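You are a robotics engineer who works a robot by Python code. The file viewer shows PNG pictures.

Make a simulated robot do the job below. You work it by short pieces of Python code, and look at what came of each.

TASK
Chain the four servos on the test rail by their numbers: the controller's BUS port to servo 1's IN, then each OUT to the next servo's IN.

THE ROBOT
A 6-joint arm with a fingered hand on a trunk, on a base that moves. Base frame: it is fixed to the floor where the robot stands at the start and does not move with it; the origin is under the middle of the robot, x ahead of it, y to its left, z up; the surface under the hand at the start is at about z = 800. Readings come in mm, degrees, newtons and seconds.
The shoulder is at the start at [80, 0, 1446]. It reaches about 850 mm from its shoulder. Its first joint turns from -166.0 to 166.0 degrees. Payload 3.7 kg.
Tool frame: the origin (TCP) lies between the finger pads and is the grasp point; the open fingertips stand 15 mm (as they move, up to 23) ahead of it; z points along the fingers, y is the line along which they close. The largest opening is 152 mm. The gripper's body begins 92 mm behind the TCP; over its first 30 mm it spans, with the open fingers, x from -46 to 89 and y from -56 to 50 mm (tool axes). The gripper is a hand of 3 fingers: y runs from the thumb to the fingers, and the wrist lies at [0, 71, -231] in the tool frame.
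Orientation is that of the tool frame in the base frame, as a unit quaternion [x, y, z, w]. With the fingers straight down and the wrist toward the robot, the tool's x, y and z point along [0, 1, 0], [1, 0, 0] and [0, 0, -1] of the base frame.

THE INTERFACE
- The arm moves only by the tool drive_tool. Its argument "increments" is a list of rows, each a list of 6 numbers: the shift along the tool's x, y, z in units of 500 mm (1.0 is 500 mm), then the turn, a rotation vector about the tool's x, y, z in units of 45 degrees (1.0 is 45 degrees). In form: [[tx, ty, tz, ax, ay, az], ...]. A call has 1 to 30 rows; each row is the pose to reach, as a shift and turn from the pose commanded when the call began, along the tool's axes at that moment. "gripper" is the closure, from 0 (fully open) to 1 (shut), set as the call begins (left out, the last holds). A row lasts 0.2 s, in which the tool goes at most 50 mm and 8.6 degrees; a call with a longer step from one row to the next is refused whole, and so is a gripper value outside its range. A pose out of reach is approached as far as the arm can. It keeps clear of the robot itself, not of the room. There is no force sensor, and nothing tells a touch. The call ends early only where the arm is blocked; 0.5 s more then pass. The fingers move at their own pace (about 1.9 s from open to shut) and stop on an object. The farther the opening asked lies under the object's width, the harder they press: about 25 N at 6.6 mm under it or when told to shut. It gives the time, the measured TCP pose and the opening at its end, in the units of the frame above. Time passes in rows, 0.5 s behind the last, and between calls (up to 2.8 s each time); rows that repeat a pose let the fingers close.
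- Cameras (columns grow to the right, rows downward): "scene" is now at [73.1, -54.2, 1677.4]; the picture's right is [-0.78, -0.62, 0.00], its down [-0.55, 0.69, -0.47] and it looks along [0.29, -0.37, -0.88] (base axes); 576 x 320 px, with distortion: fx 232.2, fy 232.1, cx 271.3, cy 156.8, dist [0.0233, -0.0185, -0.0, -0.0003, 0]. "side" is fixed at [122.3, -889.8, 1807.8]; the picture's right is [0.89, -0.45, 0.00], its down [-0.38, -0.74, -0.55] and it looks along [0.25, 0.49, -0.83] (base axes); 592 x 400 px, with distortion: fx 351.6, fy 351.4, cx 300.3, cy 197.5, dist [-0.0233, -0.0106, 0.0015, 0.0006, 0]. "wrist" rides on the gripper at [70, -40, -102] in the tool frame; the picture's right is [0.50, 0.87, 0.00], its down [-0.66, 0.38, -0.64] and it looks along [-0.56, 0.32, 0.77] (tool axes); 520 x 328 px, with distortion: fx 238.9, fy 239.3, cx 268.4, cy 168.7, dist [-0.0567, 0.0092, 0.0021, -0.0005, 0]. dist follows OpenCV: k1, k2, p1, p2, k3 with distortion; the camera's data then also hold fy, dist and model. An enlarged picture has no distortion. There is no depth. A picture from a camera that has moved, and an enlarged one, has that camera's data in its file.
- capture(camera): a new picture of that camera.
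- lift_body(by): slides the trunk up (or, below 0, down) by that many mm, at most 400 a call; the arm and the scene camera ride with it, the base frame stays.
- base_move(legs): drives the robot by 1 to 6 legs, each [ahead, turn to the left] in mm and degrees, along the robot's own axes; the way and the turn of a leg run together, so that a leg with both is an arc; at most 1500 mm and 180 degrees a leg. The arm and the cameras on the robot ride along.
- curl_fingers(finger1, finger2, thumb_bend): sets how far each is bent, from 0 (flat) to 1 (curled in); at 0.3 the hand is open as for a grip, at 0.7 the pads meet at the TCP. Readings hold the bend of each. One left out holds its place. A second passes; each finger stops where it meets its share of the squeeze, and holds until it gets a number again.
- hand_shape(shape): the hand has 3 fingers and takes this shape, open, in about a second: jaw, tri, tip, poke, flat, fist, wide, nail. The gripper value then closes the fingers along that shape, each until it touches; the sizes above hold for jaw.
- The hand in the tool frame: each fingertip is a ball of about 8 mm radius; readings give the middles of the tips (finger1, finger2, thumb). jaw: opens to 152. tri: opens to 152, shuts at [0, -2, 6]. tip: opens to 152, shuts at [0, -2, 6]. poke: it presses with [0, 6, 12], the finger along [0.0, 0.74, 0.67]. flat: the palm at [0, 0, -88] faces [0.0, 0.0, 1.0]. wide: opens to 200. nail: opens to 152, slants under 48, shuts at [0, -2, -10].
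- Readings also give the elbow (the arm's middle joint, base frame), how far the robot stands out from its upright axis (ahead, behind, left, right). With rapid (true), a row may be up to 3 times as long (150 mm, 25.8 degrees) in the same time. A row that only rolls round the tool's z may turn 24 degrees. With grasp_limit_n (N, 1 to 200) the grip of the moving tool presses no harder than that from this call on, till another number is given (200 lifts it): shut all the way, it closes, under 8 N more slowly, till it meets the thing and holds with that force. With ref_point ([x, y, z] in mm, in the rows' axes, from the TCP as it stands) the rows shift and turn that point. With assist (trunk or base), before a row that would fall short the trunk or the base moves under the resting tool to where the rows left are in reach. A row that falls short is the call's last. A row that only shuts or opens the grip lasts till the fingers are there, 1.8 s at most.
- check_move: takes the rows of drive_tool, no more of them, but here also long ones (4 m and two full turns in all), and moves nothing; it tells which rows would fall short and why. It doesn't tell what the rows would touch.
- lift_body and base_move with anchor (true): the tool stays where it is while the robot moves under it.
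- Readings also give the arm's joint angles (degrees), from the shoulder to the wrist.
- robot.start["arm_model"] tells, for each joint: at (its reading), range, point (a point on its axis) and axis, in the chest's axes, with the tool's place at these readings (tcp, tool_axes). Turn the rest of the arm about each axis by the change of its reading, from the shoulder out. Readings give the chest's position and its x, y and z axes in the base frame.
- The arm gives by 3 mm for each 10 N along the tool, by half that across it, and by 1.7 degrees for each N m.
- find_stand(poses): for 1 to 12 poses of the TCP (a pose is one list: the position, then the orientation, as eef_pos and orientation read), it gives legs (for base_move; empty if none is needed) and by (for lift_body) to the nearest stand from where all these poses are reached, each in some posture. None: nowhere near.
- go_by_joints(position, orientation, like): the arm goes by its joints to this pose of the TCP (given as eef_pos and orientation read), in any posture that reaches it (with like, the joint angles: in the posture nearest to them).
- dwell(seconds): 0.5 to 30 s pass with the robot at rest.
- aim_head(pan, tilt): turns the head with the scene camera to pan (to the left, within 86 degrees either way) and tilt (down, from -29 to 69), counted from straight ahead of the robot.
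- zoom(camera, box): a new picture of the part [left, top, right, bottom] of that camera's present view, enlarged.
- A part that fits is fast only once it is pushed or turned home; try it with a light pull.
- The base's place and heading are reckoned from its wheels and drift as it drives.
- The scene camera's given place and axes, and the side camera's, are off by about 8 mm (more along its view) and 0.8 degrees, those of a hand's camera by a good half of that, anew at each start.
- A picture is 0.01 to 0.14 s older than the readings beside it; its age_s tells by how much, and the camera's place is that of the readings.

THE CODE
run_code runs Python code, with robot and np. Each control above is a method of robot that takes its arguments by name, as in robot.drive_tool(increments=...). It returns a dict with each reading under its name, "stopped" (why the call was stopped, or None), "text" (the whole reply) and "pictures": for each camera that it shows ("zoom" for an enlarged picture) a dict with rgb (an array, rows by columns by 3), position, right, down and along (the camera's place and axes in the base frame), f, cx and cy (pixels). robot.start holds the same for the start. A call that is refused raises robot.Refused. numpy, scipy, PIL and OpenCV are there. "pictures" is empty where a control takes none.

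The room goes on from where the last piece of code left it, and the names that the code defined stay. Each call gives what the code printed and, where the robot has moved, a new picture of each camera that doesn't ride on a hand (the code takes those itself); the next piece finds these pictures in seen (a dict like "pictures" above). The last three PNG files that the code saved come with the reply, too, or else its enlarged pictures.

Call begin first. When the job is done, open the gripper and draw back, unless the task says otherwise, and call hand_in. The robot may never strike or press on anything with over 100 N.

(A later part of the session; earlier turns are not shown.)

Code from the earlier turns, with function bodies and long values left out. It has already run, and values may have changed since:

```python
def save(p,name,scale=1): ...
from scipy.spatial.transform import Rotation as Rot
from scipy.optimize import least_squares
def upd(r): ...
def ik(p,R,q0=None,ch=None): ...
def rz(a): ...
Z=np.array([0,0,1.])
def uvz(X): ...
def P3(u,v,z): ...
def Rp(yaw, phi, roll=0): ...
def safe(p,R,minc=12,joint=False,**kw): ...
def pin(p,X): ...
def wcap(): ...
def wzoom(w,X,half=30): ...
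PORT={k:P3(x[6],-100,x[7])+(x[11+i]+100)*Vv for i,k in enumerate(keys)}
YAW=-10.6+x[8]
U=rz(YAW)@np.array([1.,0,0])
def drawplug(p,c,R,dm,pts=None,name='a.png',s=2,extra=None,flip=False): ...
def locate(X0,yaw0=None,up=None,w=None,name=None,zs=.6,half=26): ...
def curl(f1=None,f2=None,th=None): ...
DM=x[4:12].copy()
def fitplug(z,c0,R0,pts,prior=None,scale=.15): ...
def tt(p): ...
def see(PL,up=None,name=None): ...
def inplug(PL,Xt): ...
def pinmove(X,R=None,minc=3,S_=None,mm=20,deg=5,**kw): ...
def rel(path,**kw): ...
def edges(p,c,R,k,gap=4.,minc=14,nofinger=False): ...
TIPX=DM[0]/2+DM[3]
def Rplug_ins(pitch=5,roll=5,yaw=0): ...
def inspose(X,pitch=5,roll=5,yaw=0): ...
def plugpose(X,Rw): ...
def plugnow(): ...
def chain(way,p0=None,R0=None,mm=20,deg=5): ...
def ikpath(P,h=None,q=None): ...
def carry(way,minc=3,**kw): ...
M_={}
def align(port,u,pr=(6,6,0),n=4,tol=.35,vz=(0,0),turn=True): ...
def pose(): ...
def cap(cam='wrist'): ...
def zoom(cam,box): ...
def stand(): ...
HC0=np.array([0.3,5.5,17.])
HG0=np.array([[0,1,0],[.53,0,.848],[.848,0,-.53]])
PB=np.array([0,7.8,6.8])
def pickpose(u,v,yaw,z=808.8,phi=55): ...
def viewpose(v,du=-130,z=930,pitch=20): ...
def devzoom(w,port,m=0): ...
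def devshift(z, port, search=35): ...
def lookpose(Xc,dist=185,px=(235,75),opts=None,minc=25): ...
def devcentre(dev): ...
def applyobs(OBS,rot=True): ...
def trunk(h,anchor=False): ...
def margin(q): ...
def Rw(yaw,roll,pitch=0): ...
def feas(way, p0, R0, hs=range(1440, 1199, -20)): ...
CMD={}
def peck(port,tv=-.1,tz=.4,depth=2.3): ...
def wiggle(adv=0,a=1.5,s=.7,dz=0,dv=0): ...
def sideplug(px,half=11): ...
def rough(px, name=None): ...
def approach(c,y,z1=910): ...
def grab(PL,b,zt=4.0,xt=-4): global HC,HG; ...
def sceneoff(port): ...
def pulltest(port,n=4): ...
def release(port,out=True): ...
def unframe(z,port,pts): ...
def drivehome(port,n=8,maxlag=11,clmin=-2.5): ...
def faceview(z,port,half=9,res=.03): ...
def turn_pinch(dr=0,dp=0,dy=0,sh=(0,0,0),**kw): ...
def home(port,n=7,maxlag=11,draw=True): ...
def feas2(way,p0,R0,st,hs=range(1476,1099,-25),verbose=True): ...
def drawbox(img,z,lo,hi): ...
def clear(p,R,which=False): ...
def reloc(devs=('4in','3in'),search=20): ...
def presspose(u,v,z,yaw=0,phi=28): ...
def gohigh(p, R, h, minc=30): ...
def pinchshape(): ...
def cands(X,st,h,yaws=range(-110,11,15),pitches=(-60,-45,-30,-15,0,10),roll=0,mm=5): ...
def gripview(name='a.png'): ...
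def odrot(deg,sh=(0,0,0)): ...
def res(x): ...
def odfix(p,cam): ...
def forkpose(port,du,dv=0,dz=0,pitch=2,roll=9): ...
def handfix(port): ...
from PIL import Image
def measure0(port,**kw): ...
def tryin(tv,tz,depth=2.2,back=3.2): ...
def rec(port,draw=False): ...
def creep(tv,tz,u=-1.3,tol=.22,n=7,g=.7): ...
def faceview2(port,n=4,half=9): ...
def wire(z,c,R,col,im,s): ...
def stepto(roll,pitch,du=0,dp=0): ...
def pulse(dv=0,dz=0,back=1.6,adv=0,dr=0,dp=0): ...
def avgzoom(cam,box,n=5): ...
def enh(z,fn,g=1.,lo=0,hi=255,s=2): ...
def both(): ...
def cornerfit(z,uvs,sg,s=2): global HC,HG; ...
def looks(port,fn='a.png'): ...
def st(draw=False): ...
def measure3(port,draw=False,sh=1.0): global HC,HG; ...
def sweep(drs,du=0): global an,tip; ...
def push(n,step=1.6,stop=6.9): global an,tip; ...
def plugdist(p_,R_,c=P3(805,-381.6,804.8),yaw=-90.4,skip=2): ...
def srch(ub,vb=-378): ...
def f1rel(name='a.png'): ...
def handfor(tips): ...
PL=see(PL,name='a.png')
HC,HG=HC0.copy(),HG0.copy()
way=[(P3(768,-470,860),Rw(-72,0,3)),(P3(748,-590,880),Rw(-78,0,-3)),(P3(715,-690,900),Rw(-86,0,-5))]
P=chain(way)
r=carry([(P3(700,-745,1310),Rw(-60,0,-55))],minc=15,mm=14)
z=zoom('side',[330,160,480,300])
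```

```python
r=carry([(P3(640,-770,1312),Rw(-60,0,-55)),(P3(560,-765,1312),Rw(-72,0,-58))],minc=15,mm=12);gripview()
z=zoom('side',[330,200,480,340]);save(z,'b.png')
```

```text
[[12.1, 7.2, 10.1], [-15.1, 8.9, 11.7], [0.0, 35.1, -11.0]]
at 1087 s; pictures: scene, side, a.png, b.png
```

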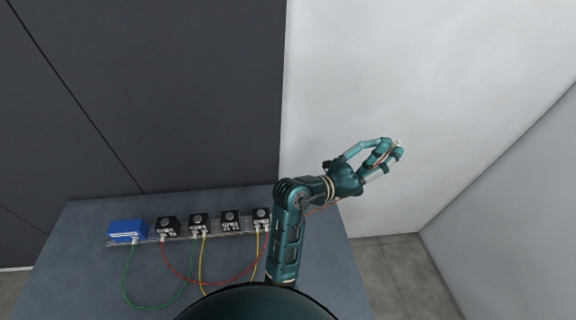

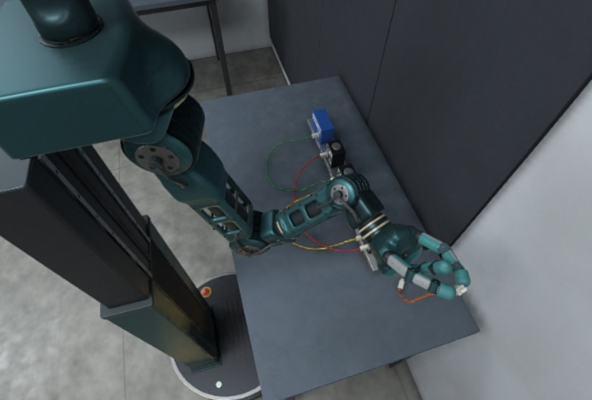

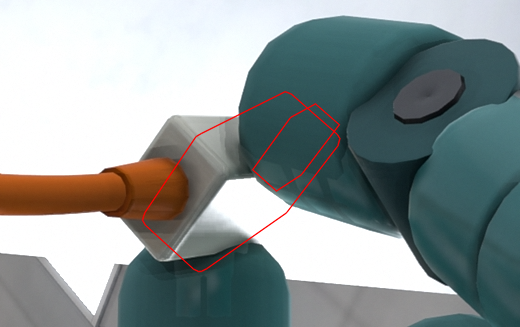

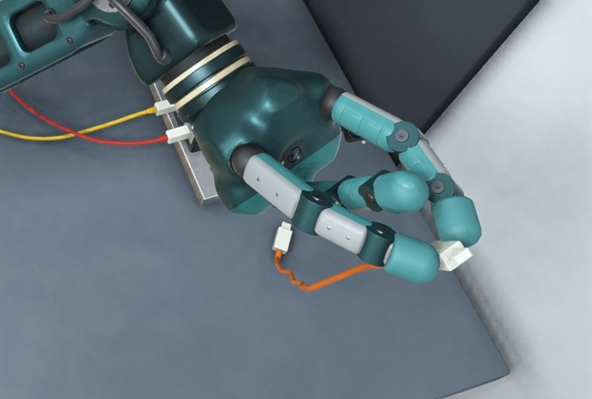

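```python
r=upd(robot.base_move(legs=[[-100,0]]));print(r['stopped'],stand(),uvz(plugnow()[0]))
r=trunk(1445,True);print(uvz(plugnow()[0]))
way=[(P3(430,-735,1290),Rw(-80,0,-55)),(P3(370,-690,1170),Rw(-85,0,-45)),(P3(370,-620,1060),Rw(-88,0,-35)),(P3(400,-570,970),Rw(-85,0,-15)),(P3(450,-550,920),Rw(-65,0,0)),(P3(490,-550,880),Rw(-25,0,0)),(P3(510,-560,830),Rw(0,0,0)),(P3(510,-560,806),Rw(0,0,0))]
c0,R0=plugnow();o=feas2(way,c0,R0,(*stand()[0][:2],stand()[1]),hs=range(1475,1200,-15))
z=zoom('side',[300,200,480,360]);save(z,'b.png')
```

```text
None (array([  13.7, -440.7, 1421.9]), np.float64(-0.99)) [ 457.46 -762.85 1314.09]
[ 462.03 -763.2  1312.39]
[ 430. -735. 1290.] (1205, 1475, 19) [376.4 335.  328.2] [  8.  20.   0. 135. -66. -98.  24.]
[ 370. -690. 1170.] (1295, 1475, 13) [274.6 263.1 345.7] [  -3.   -2.    0.  131.  -66. -104.   54.]
[ 370. -620. 1060.] (1415, 1475, 5) [185.  189.5 374.6] [ -17.   -4.    0.  104.  -54. -107.   90.]
[ 400. -570.  970.] (1415, 1475, 5) [140.1 149.  352.2] [ -19.   -1.    0.   98.  -33. -103.   96.]
[ 450. -550.  920.] (1385, 1475, 7) [117.  145.7 352. ] [-12.  -3.   0. 105. -18. -97.  73.]
[ 490. -550.  880.] (1340, 1475, 10) [ 77.  123.4 334.4] [  7. -11.   0. 110.  -5. -82.  17.]
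[ 510. -560.  830.] (1265, 1475, 15) [ 27.   95.4 320.3] [ 26.  -6.   0. 101.   8. -79. -27.]
[ 510. -560.  806.] (1205, 1475, 19) [  3.   94.3 320.3] [ 26.  -6.   0. 103.   8. -81. -27.]
at 1090 s; pictures: scene, side, b.png
```

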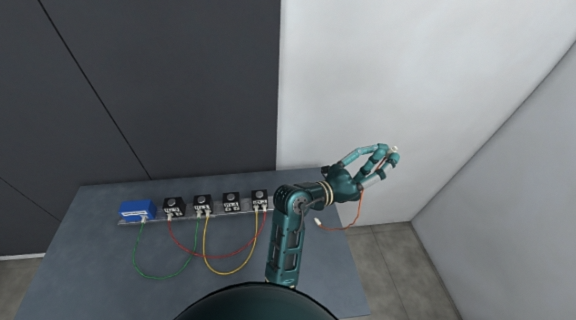

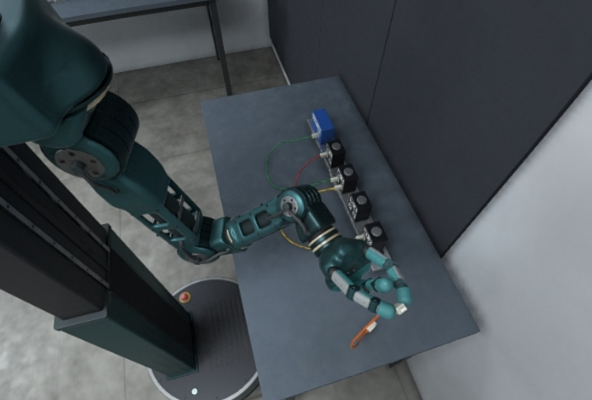

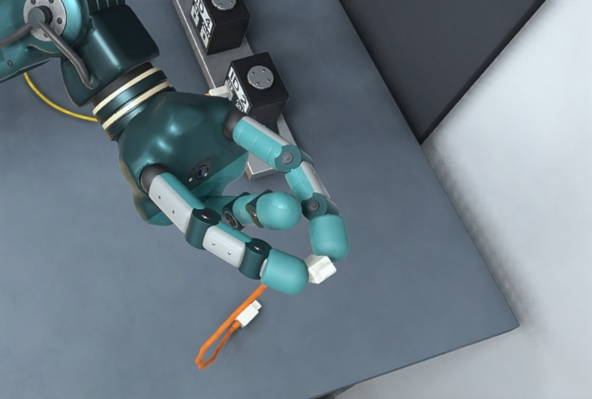

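```python
r=carry(way[:6],minc=15,mm=16);gripview()
z=tt(zoom('wrist',[225,110,325,175]));enh(z,'a.png')
z2=zoom('side',[260,220,440,370]);save(z2,'b.png')
```

```text
[[12.1, 7.2, 10.1], [-14.0, 7.8, 11.4], [0.0, 35.1, -11.0]]
at 1099 s; pictures: scene, side, a.png, b.png
```

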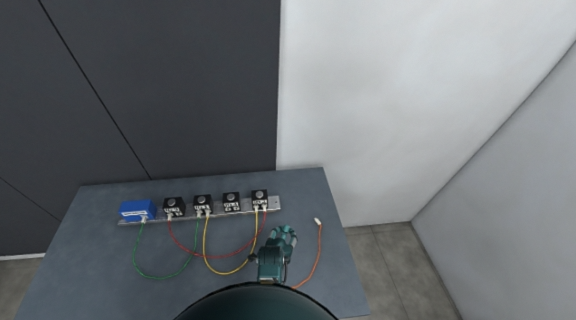

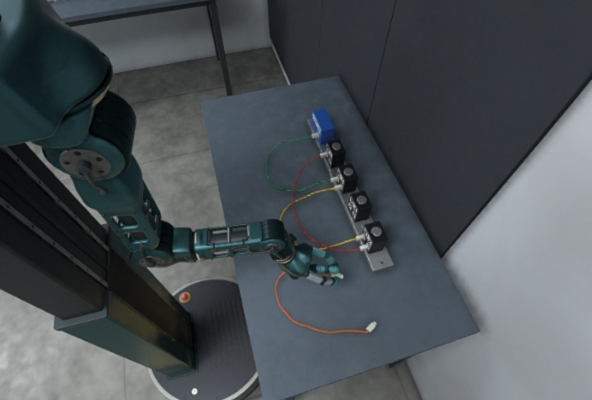

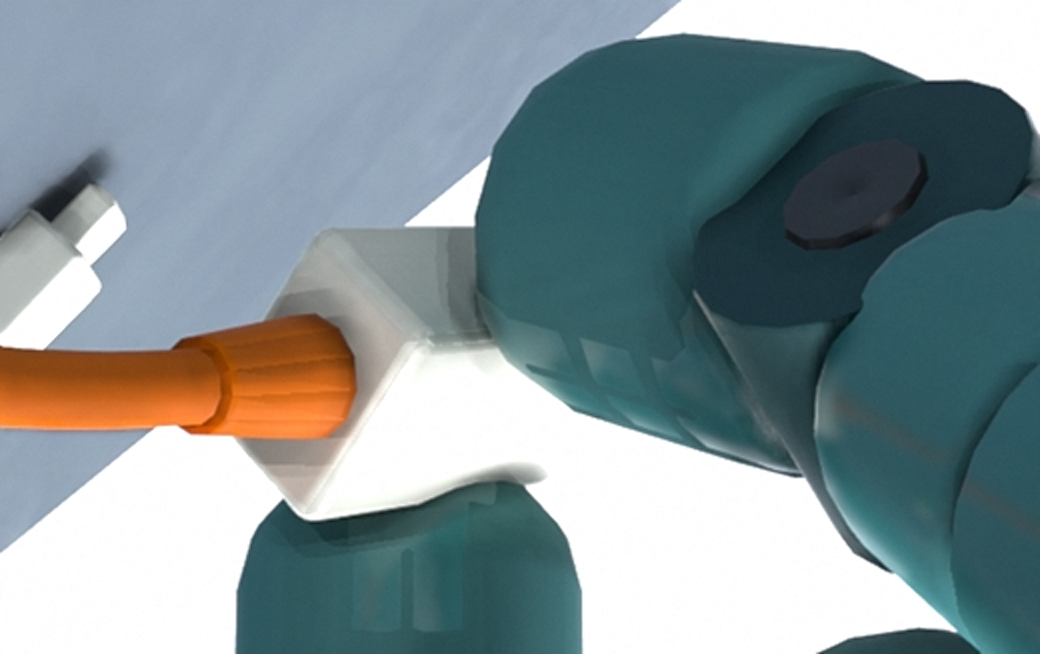

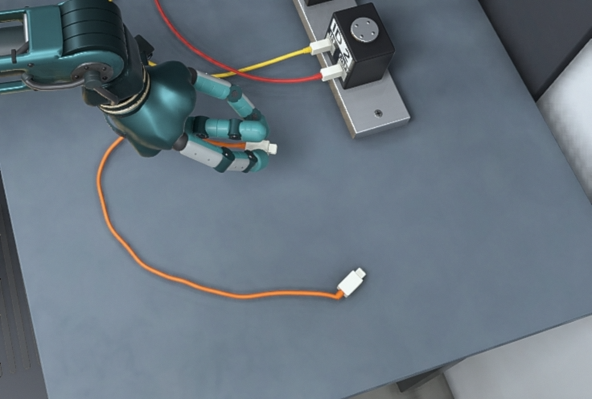

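```python
L,W,H=DM[:3]/2-.35
def gfit(z,cor,lines,s=2):
    c0,R0=HC0.copy(),HG0.copy()
    def f(x):
        c=c0+x[:3];R=Rot.from_rotvec(np.radians(x[3:])).as_matrix()@R0;o=[]
        for (a,b),uv in cor: o+=list(pin(z,(c+R@[-L,a*W,b*H])[None])[0]*s-uv)
        for (a,b),uv in lines:
            e=pin(z,np.array([c+R@[-L,a*W,b*H],c+R@[L,a*W,b*H]]))*s;d=e[1]-e[0];d/=np.linalg.norm(d);o.append(d[0]*(uv[1]-e[0][1])-d[1]*(uv[0]-e[0][0]))
        return np.r_[np.array(o)/3,x[:3]/4,x[3:]/25]
    s_=least_squares(f,np.zeros(6));print(s_.x,np.round(s_.fun*3,1));return c0+s_.x[:3],Rot.from_rotvec(np.radians(s_.x[3:])).as_matrix()@R0
HC,HG=gfit(z,[((1,-1),(325,232)),((1,1),(420,340)),((-1,1),(310,518))],[((1,-1),(475,228)),((1,1),(495,343)),((-1,1),(410,503))])
drawplug(z,HC,HG,DM,None,'a.png',2);c0,R0=plugnow();print(uvz(c0),np.round(rz(-YAW)@R0,2))
for yw in (0,-15):
  for pt in (0,-10):
    a=plugpose(P3(510,-560,807),Rw(yw,0,pt));q_,e=ik(*a);print(yw,pt,clear(*a),e,margin(q_))
```

```text
[ -0.93  -1.6   -1.07 -18.33  -1.04  -2.08] [ 1.9  0.3 -0.4  3.2 -1.1  0.2 -1.   5.3 -0.5 -0.7 -1.2 -0.8 -2.2 -0.1 -0.2]
[ 488.03 -549.55  879.94] [[ 0.86  0.43 -0.27]
 [-0.39  0.9   0.17]
 [ 0.31 -0.04  0.95]]
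0 0 [  4.93  87.86 308.75] 3.233048176056592e-12 25.90776293841855
0 -10 [  4.64  91.58 315.9 ] 2.8802573541162815e-13 20.76503716737365
-15 0 [  4.93  86.77 309.24] 6.273463091727867e-12 24.484011187504926
-15 -10 [  4.64  88.01 314.01] 2.5628113812623524e-13 18.827477938828522
at 1099 s; pictures: a.png
```

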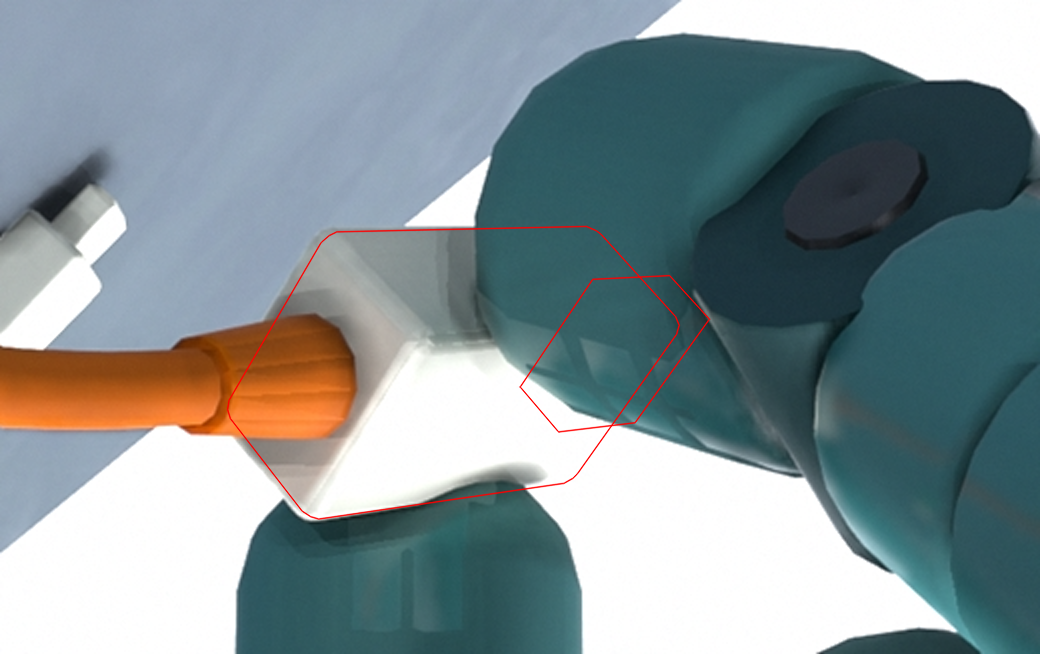

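```python
r=trunk(1400,True)
r=carry([(P3(505,-558,840),Rw(-3,0,0)),(P3(510,-560,814),Rw(0,0,0))],minc=5)
c0,R0=plugnow();rel([Z*(805.8-c0[2])],mm=2,hold=3);print(clear(*pose()))
r=curl(.612,.612);r=upd(robot.dwell(seconds=.5));print(r['fingertips'])
rel([Z*8,Z*35-U*5],mm=6)
PL=locate(P3(510,-560,805),YAW,None,name='a.png')
OBS=reloc(('4in','3in'))
```

```text
[  5.04  88.51 309.52]
[[22.2, 13.2, 6.4], [-21.9, 12.3, 5.6], [0.0, 35.1, -11.0]]
plug [ 508.12 -558.77  804.9 ] yaw(table) -23.8 flat cost [(np.float64(0.011), False), (np.float64(1.646), True)] 110
4in [ 561.3  -417.33  913.9 ] [ 0.97  0.2  -2.21] 88.2 206
3in [ 563.18 -187.7   913.3 ] [ 1.84 -1.06 -1.78] 83.0 193
at 1113 s; pictures: scene, side, a.png
```

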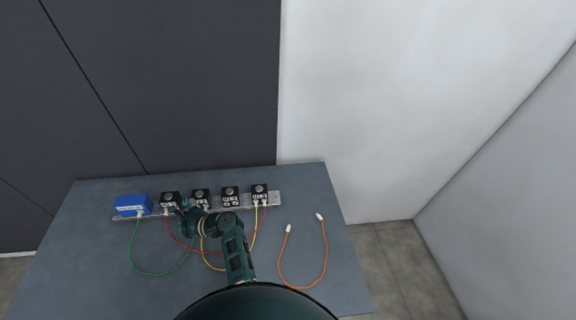

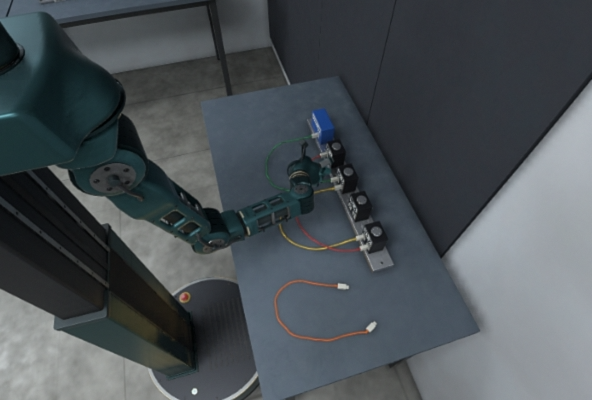

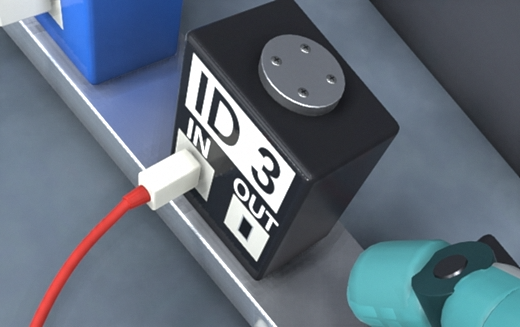

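```python
applyobs(OBS);stn=(*stand()[0][:2],stand()[1]);p='3out';HC,HG=HC0.copy(),HG0.copy()
c,y,up=rough((343,286))
way=[(P3(510,-550,880),Rw(-15,10,0)),(P3(505,-470,950),Rw(-5,30,-10)),(P3(505,-370,965),Rw(0,55,-5)),(P3(515,-250,950),Rw(0,75,5)),(P3(530,-160,915),Rplug_ins(8,4)),(P3(545,-132,885),Rplug_ins(8,4)),(PORT[p]-U*(TIPX+30)+Z*8,Rplug_ins(7,3)),(PORT[p]-U*(TIPX-14),Rplug_ins(8,1))]
o=feas2(way,P3(c[0],c[1],830),Rw(y-6,0,0),stn)
r=safe(*pickpose(520,-330,0,z=990,phi=70),minc=25,joint=True)
r=safe(*pickpose(c[0],c[1],y-6,z=900),minc=30,joint=True)
r=safe(*pickpose(c[0],c[1],y-6,z=843),minc=15)
PL=locate(P3(c[0],c[1],805),YAW+y,False);PL=see(PL,name='a.png');print(uvz(PL['c']),PL['yaw']-YAW,PL['cost'])
```

```text
turn -0.22 resid [[0.0, 0.6, -2.2], [0.0, -0.6, -1.8]] stand (array([  19.7, -439.3, 1402.3]), np.float64(-1.2))
rough [ 508.75 -557.97  804.78] -24.0 flat 0.05
[ 510. -550.  880.] (1276, 1476, 9) [ 56.3  98.5 312.9] [ 21.  -8.   0. 112.  12. -87.  -4.]
[ 505. -470.  950.] (1276, 1476, 9) [ 99.4 107.1 319.8] [ 27. -12.   0. 119.  38. -90. -15.]
[ 505. -370.  965.] (1276, 1476, 9) [138.2 121.7 325. ] [ 19. -10.   0. 113.  59. -93.  -5.]
[ 515. -250.  950.] (1176, 1476, 13) [107.  107.1 313.6] [ -4.  -9.   0. 113.  69. -76.  20.]
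[ 530. -160.  915.] (1101, 1476, 16) [ 63.4  89.5 297.6] [-21.  -4.   0. 106.  74. -55.  25.]
[ 545. -132.  885.] (1101, 1426, 14) [ 33.4  67.3 282.6] [-25.   0.   0. 100.  73. -51.  25.]
[ 568. -132.  852.] (1101, 1376, 12) [ -1.4  40.5 259.8] [-24.   4.   0.  93.  78. -51.  18.]
[ 612. -132.  844.] (1101, 1351, 11) [-10.5  -3.6 215.4] [-21.  11.   0.  81.  84. -53.  12.]
plug [ 508.93 -558.49  804.69] yaw(table) -24.0 flat cost [(np.float64(0.156), False)] 117
[ 508.61 -557.94  804.95] -24.098985418696913 0.12896342262965158
at 1120 s; pictures: scene, side, a.png
```

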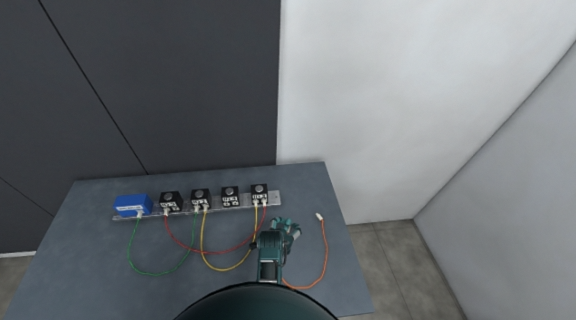

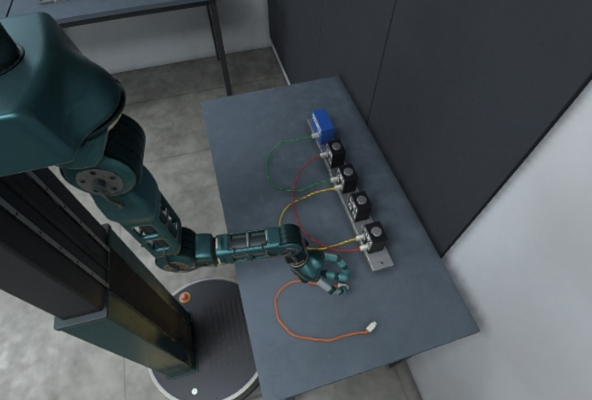

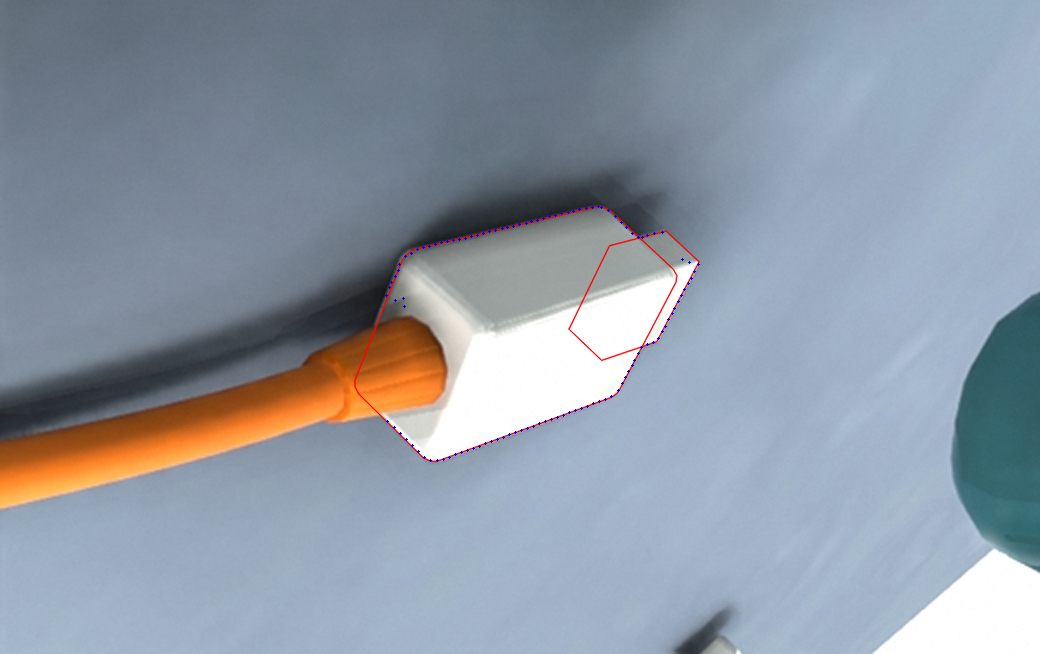

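```python
PL0=dict(PL);r=pinmove(PL['c']+rz(PL['yaw'])@[-5,0,13],Rp(PL['yaw']-YAW-6,55,0),S_=PB);q,q0=both()
def mix(q,q0): 
    a,b=inplug(q,PB),inplug(q0,PB);return .6*a+.4*b if q['cost']<.4 else b
b=mix(q,q0);rel([rz(PL['yaw'])@(np.array([-5,0,4.])-b)],mm=3,hold=3);q,q0=both();print(mix(q,q0),clear(*pose()))
```

```text
fit [-9.73  1.19 13.45] 1.03 by first fix [-6.95 -1.35 13.09]
fit [-11.31   6.07   6.93] 1.33 by first fix [-4.33 -1.34  5.32]
[-4.33 -1.34  5.32] [  5.67  81.43 307.43]
at 1123 s; pictures: scene, side, a.png
```

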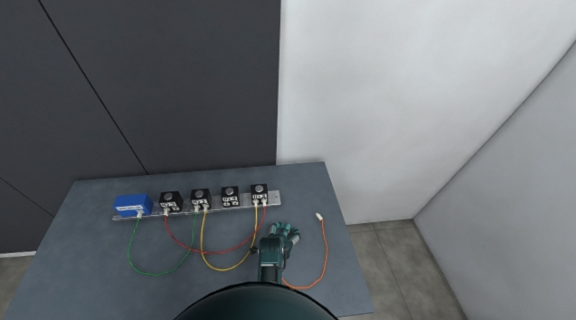

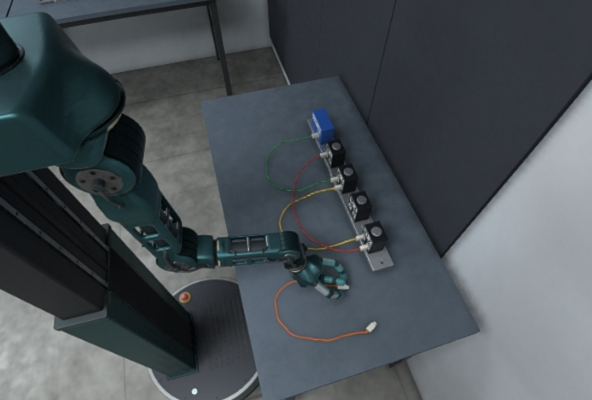

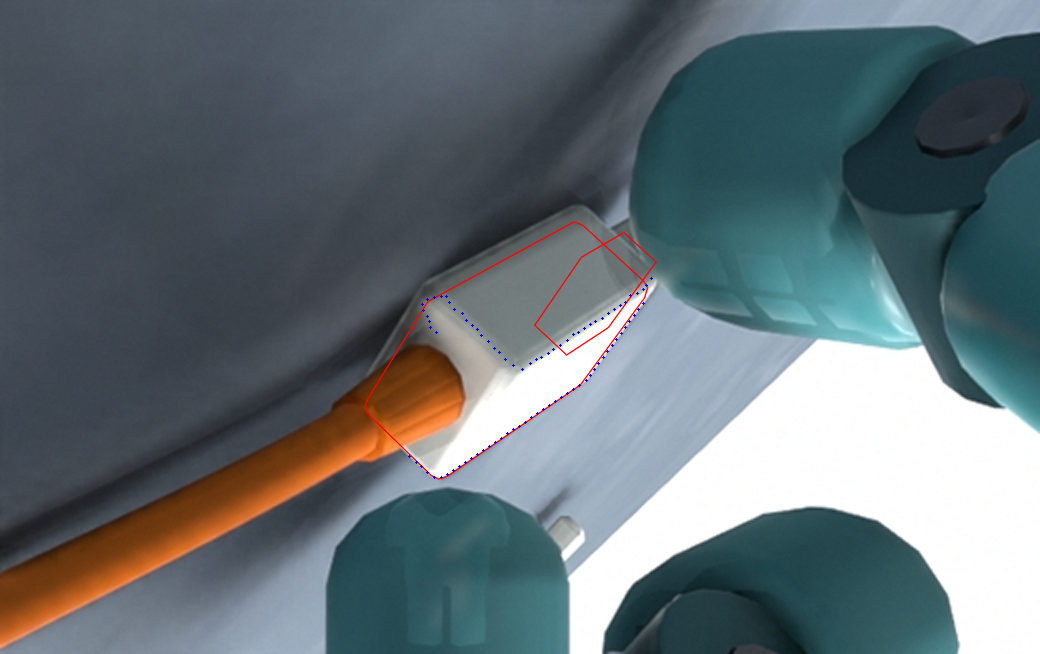

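```python
def see2(PL,name='a.png'):
    w=wcap();z=wzoom(w,PL['c'],26);c,R=PL['c'].copy(),PL['R'].copy();mm=np.linalg.norm(c-z['position'])/z['f']
    for kk in (2.5,1.5,1.,.6):
        pts=edges(z,c,R,kk/mm,gap=4,minc=10,nofinger=True)
        c,R,s=fitplug(z,c,R,pts,lambda c_,R_,x:np.r_[x[3:5]/.1,x[5]/1.,(c_-PL['c'])/2.5])
    drawplug(z,c,R,DM,pts,name);q=dict(PL);q.update(c=c,R=R,tool=z['tool'],yaw=np.degrees(np.arctan2(R[1,0],R[0,0])),cost=s.cost/len(pts),n=len(pts))
    print('edge fit',inplug(q,PB),round(q['cost'],2),len(pts),round(q['yaw']-YAW,1));return q
q=see2(PL0)
```

```text
edge fit [-1.58 -2.23  4.75] 0.13 83 -25.7
at 1123 s; pictures: a.png
```

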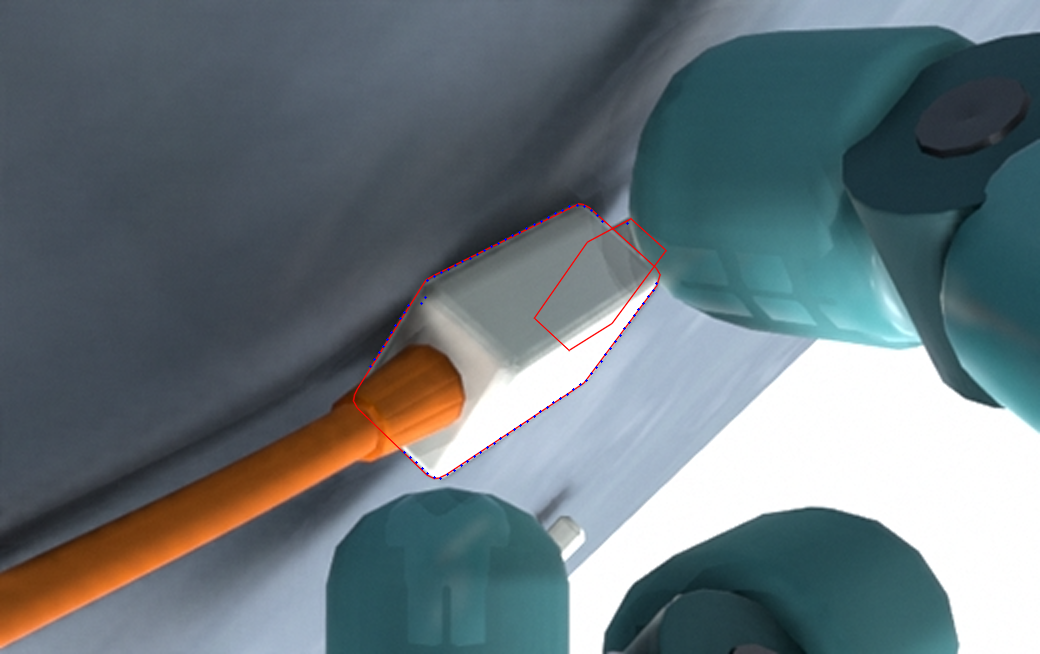

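```python
rel([rz(PL['yaw'])@np.array([-1.4,1.1,-1.2])],mm=2,hold=3);q=see2(PL0);q0=dict(PL0);q0['tool']=q['tool'];print(inplug(q0,PB),clear(*pose()))
b=.4*inplug(q,PB)+.6*inplug(q0,PB)
if b[2]>4.7 or abs(b[1])>1.2: rel([rz(PL['yaw'])@np.array([0,-b[1]*.6,min(0,3.9-b[2])*.8])],mm=2,hold=3);q=see2(PL0);q0['tool']=q['tool'];print(inplug(q0,PB),clear(*pose()))
r=curl(.7,.7);print(r['fingertips'],r['bend'])
r=rel([Z*6,Z*25],mm=6);print(r['fingertips'],r['bend'])
HC,HG=HC0.copy(),HG0.copy();z=tt(zoom('wrist',[235,120,315,172]));drawplug(z,HC,HG,DM,None,'b.png',2)
```

```text
edge fit [-2.68 -1.89  2.89] 0.07 76 -25.1
[-4.3  -0.7   2.31] [  3.17  81.8  307.8 ]
[[13.7, 8.3, 10.9], [-12.5, 8.4, 9.5], [0.0, 35.1, -11.0]] [0.64, 0.65, 0.77]
[[13.7, 8.3, 10.9], [-13.0, 6.1, 10.4], [0.0, 35.1, -11.0]] [0.64, 0.65, 0.77]
at 1126 s; pictures: scene, side, a.png, b.png
```

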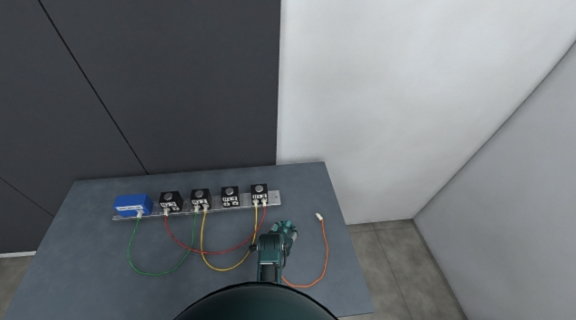

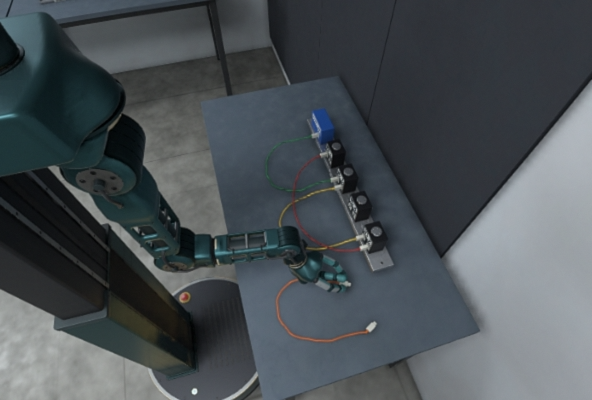

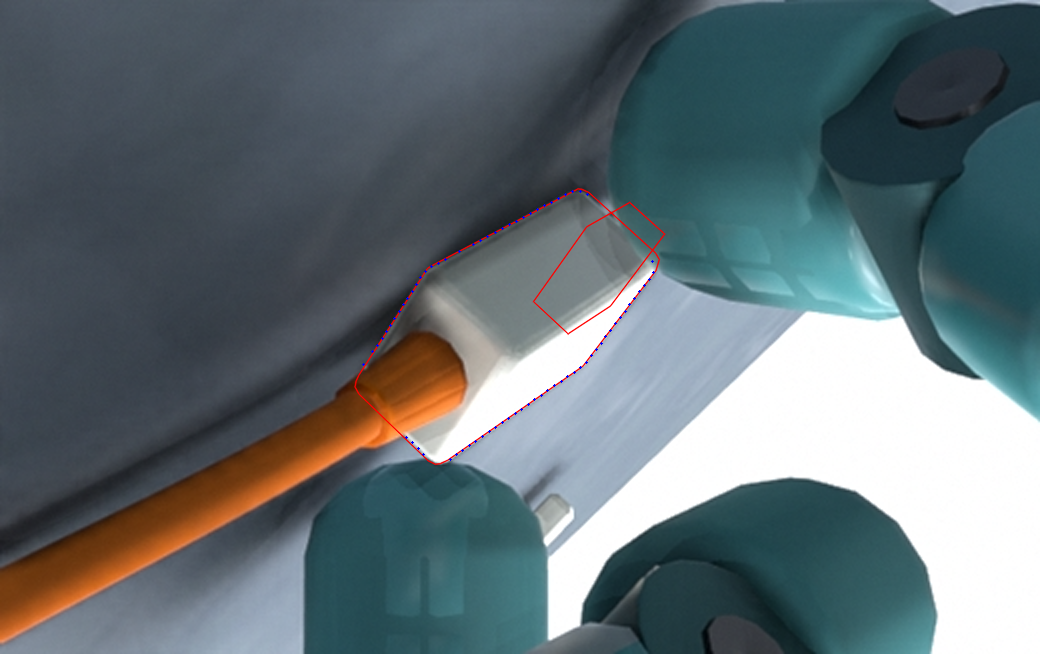

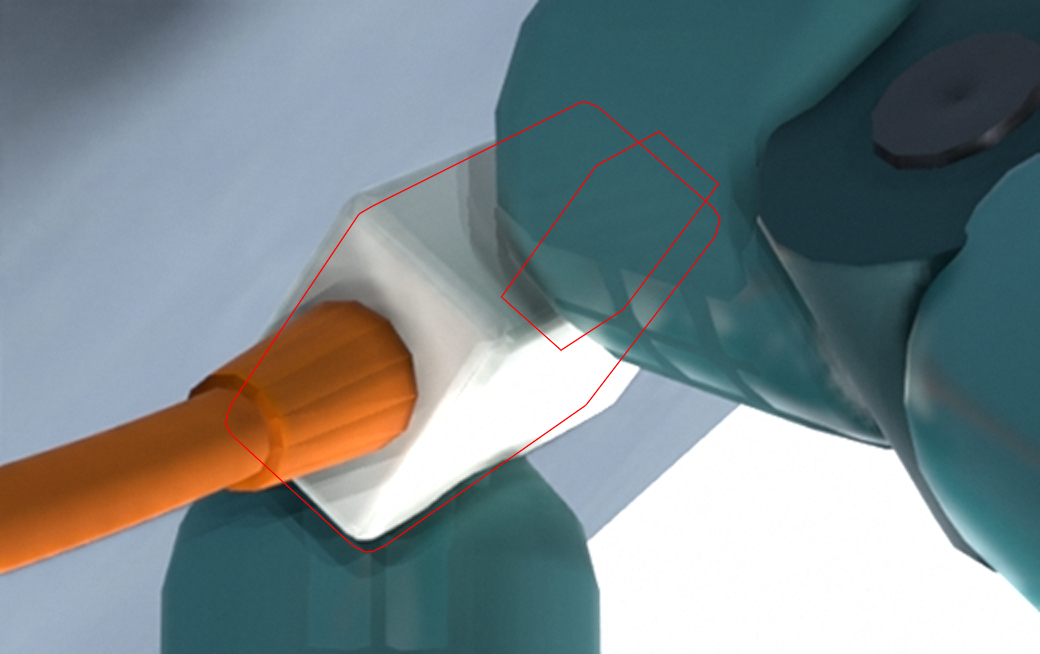

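```python
L,W,H=DM[:3]/2-.35
HC,HG=gfit(z,[((1,-1),(357,200)),((1,1),(497,345)),((-1,1),(365,536))],[((1,-1),(495,147)),((1,1),(560,316)),((-1,1),(610,400))]);print(HC,np.round(HG,2))
HC,HG=.5*(HC+HC0),Rot.from_matrix([HG,HG0]).mean().as_matrix()
r=upd(robot.aim_head(pan=20,tilt=50))
r=carry(way[:4],minc=15,mm=16);gripview()
z2=zoom('side',[240,150,440,350]);save(z2,'b.png')
```

```text
[ 1.    1.11  0.87 -6.31  7.   -3.34] [ 1.8  1.7 -0.1  0.7 -0.8  0.   1.9  1.7 -1.   0.8  0.8  0.6 -0.8  0.8 -0.4]
[ 1.3   6.61 17.87] [[ 0.13  0.99 -0.02]
 [ 0.62 -0.06  0.79]
 [ 0.78 -0.12 -0.62]]
[[13.7, 8.3, 10.9], [-12.9, 8.0, 9.6], [0.0, 35.1, -11.0]]
at 1134 s; pictures: scene, side, a.png, b.png
```

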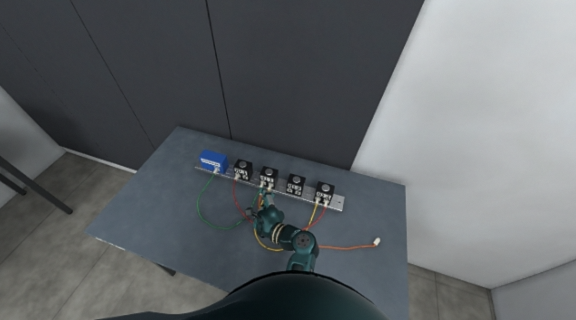

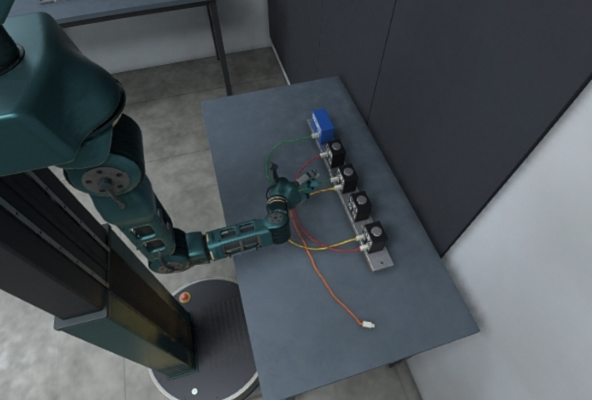

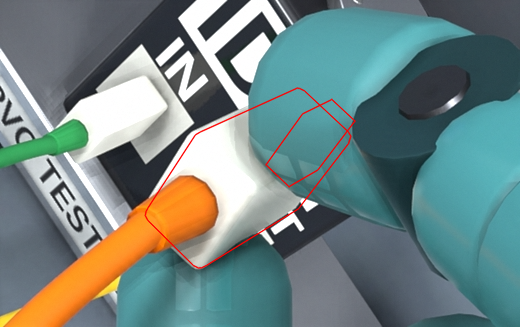

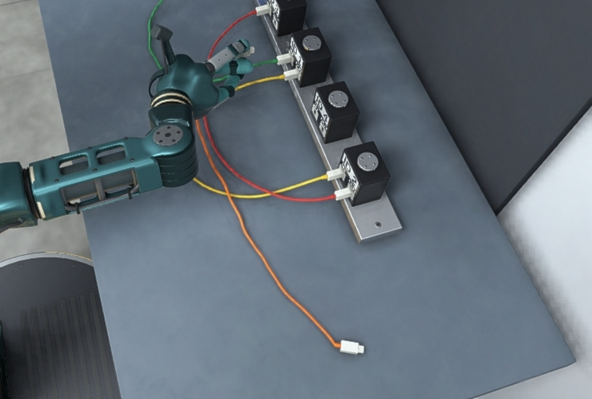

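```python
r=carry([(P3(535,-165,920),Rplug_ins(8,4)),(P3(552,-132,890),Rplug_ins(8,4))],minc=15,mm=12)
r=trunk(1310,True)
r=carry([(PORT[p]-U*(TIPX+28)+Z*10,Rplug_ins(8,4))],minc=3);print(clear(*pose()),r['joint angles'])
r=upd(robot.aim_head(pan=28,tilt=47))
sceneoff(p)
for k in range(2): measure0(p)
measure0(p,draw=True);print(HC,np.round(HG,2))
```

```text
[ 13.94  40.88 256.98] [-21.3, 7.5, 0.0, 73.1, 87.6, -55.2, 3.9]
cams [-0.0028, -0.0082] 222 [0.0, 0.0] 224
tip [-29.64   1.72   3.75] pitch,roll,yaw [8.4 5.  7.2] | hand shift [-0.42 -1.09  0.01] n 150 [('wrist', 96), ('side', 44), ('scene', 21)] fix [-0.9 -0.5 -1.4]
tip [-29.62   1.78   3.66] pitch,roll,yaw [8.6 5.1 7.3] | hand shift [-0.   -0.02 -0.03] n 150 [('wrist', 97), ('side', 43), ('scene', 21)] fix [-0.8 -0.5 -1.4]
tip [-29.62   1.77   3.67] pitch,roll,yaw [8.6 5.1 7.3] | hand shift [ 0.01 -0.01 -0.01] n 150 [('wrist', 96), ('side', 44), ('scene', 21)] fix [-0.8 -0.5 -1.4]
[ 0.38  4.94 17.4 ] [[ 0.07  1.    0.04]
 [ 0.46 -0.06  0.88]
 [ 0.88 -0.04 -0.47]]
at 1144 s; pictures: scene, side, a.png, b.png, c.png
```

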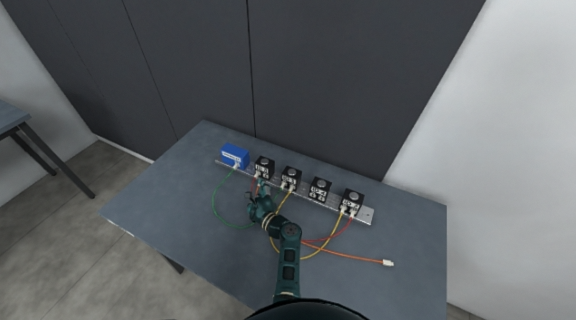

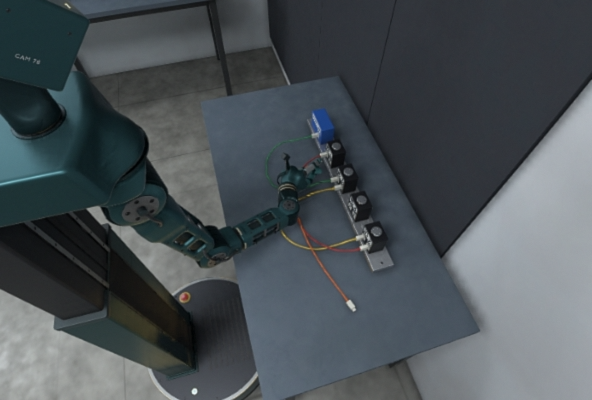

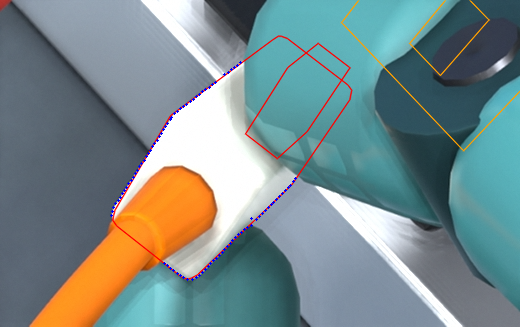

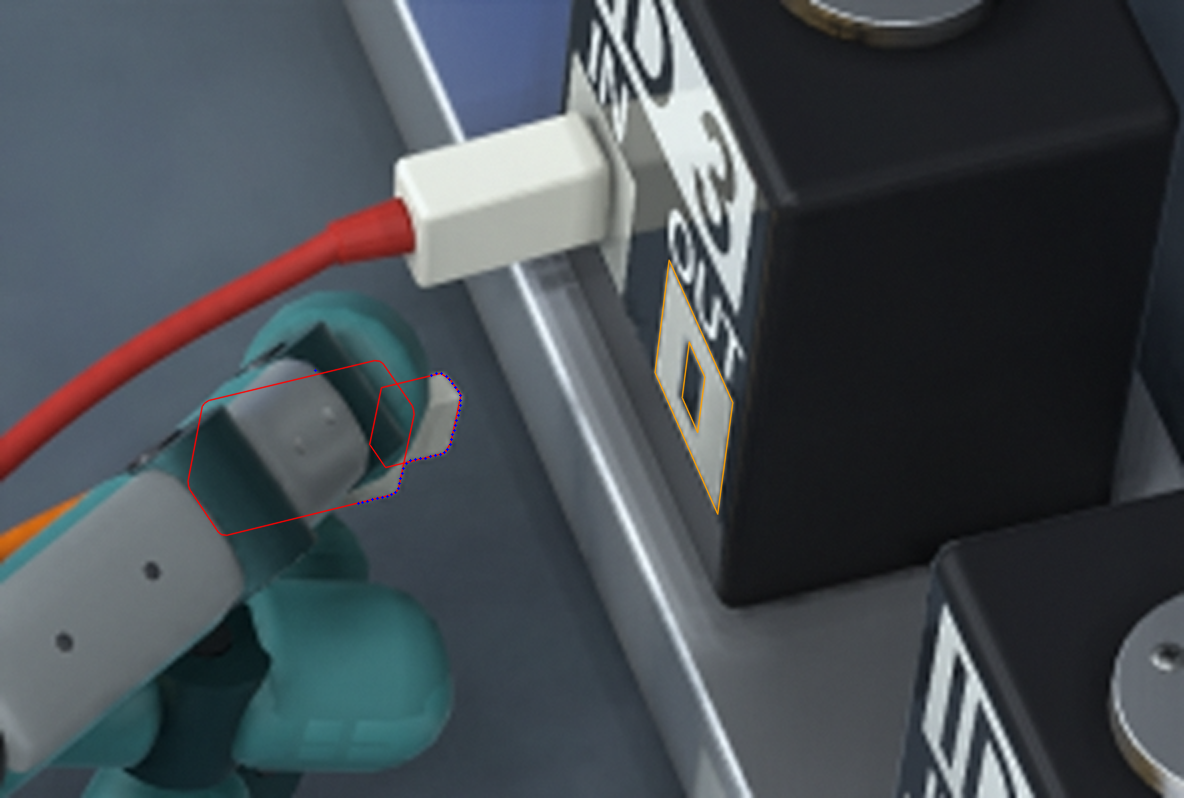

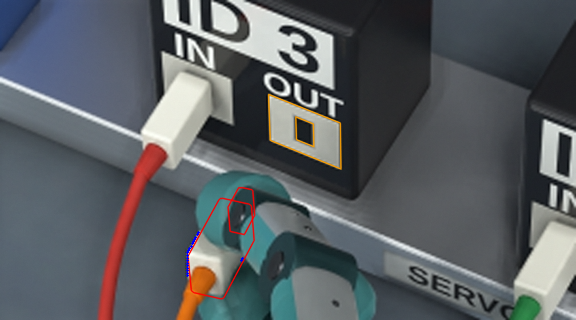

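```python
X0=PORT[p]-U*(TIPX+28)+Z*10
r=carry([(P3(565,-128,895),Rplug_ins(8,4)),(P3(580,-80,935),Rplug_ins(8,4)),(P3(565,-128,895),Rplug_ins(8,4)),(X0,Rplug_ins(8,4))],minc=3,mm=14)
for k in range(2): measure0(p)
for pt in (3,4,5,6,7): print(pt,[np.round(clear(*inspose(PORT[p]+U*2,pt,rl))[0],1) for rl in (0,1,2)],clear(*inspose(PORT[p]+U*7.5,pt,1)))
tip=align(p,-12,pr=(7,2,0),n=1,vz=(-.2,1.5));print(clear(*pose()),HC,np.round(HG,2))
```

```text
tip [-28.67  -0.48   6.33] pitch,roll,yaw [ 8.3  4.4 -1.3] | hand shift [ 0.14  0.02 -0.13] n 153 [('wrist', 91), ('side', 58), ('scene', 19)] fix [-0.7 -0.4 -0.8]
tip [-28.65  -0.49   6.34] pitch,roll,yaw [ 8.2  4.3 -1.3] | hand shift [ 0.08 -0.02 -0.1 ] n 153 [('wrist', 91), ('side', 59), ('scene', 17)] fix [-0.6 -0.4 -0.9]
3 [np.float64(-2.9), np.float64(-2.2), np.float64(-1.5)] [ -2.19   5.69 223.24]
4 [np.float64(-1.8), np.float64(-1.1), np.float64(-0.3)] [ -1.05   6.18 222.99]
5 [np.float64(-0.6), np.float64(0.1), np.float64(0.8)] [  0.09   6.64 222.74]
6 [np.float64(0.5), np.float64(1.2), np.float64(2.0)] [  1.24   6.38 222.48]
7 [np.float64(1.7), np.float64(2.4), np.float64(3.1)] [  2.4    6.11 222.21]
tip [-28.66  -0.53   6.39] pitch,roll,yaw [ 8.2  4.4 -1.4] | hand shift [-0.01  0.01  0.02] n 153 [('wrist', 91), ('side', 60), ('scene', 18)] fix [-0.6 -0.4 -0.8]
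tip [-12.53  -0.15   0.69] pitch,roll,yaw [7.3 2.2 0.4] | hand shift [-0.15  0.01  0.14] n 146 [('wrist', 96), ('side', 48), ('scene', 18)] fix [-1.7 -0.4 -0. ]
[  3.81  22.36 240.2 ] [ 0.45  4.96 17.34] [[ 0.06  1.    0.04]
 [ 0.49 -0.07  0.87]
 [ 0.87 -0.03 -0.49]]
at 1149 s; pictures: scene, side, 4093_zoom.png, 4094_zoom.png, 4096_zoom.png
```

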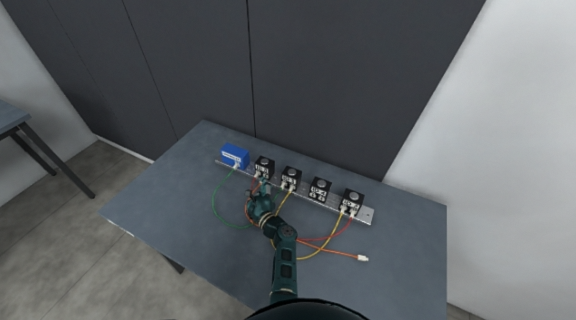

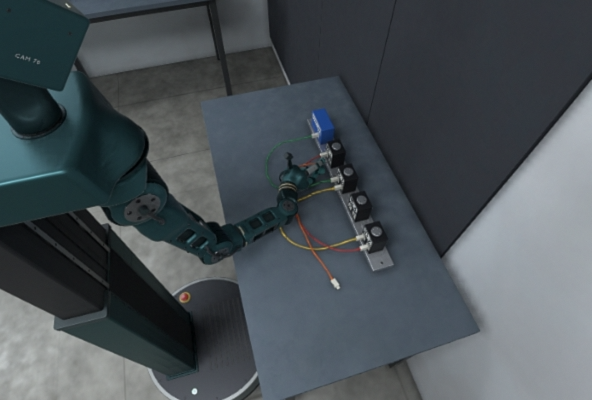

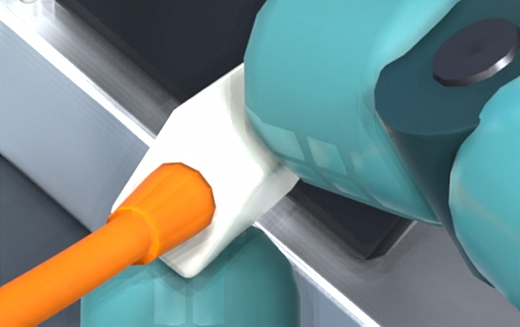

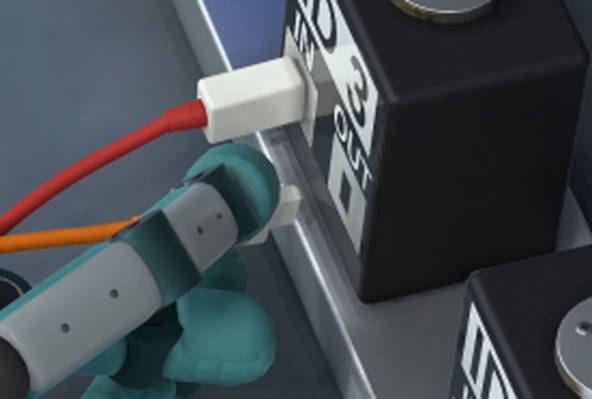

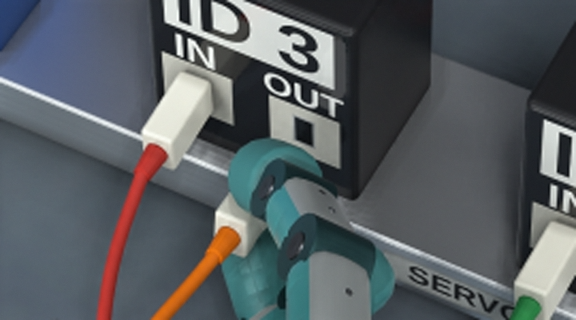

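```python
tip=align(p,-2.3,pr=(5.8,.8,0),n=3,tol=.4,vz=(0,.35));print(clear(*pose()))
tip,an=measure0(p)
rel([P3(0,(0-tip[1])*.5,(.35-tip[2])*.5),P3(3.-tip[0],(0-tip[1])*.5,(.35-tip[2])*.5)],mm=1.2,hold=2);CMD['u']=3.
def st(draw=False):
    tip,an=measure0(p,draw=draw);print('     cmd',round(CMD['u'],1),clear(*pose()),HC,'in-grip pitch,yaw,roll',np.round(np.degrees([HG[0,0],np.arctan2(HG[1,0],HG[2,0]),HG[0,2]]),1));return tip,an
tip,an=st();Image.fromarray(faceview(M_['views'][1][1],p)).save('a.png')
```

```text
tip [-12.51  -0.13   0.65] pitch,roll,yaw [7.3 2.3 0.4] | hand shift [-0.01  0.    0.01] n 146 [('wrist', 95), ('side', 50), ('scene', 17)] fix [-1.7 -0.4 -0. ]
tip [-1.83  0.17  0.46] pitch,roll,yaw [6.1 1.2 0.1] | hand shift [-0.07  0.05  0.13] n 153 [('wrist', 90), ('side', 37), ('scene', 15)] fix [-1.2 -0.3 -0.8]
[  3.44  14.   230.1 ]
tip [-1.82  0.17  0.47] pitch,roll,yaw [6.1 1.2 0.1] | hand shift [-0.01 -0.    0.01] n 153 [('wrist', 90), ('side', 37), ('scene', 16)] fix [-1.2 -0.3 -0.8]
tip [ 0.62 -0.3   0.59] pitch,roll,yaw [ 7.   1.  -0.9] | hand shift [-0.01 -0.14 -0.62] n 150 [('wrist', 86), ('side', 26), ('scene', 15)] fix [-0.9 -0.8 -0.7]
     cmd 3.0 [  2.73  12.04 228.14] [ 0.35  4.87 16.87] in-grip pitch,yaw,roll [ 2.2 30.   2.4]
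at 1152 s; pictures: scene, side, a.png
```

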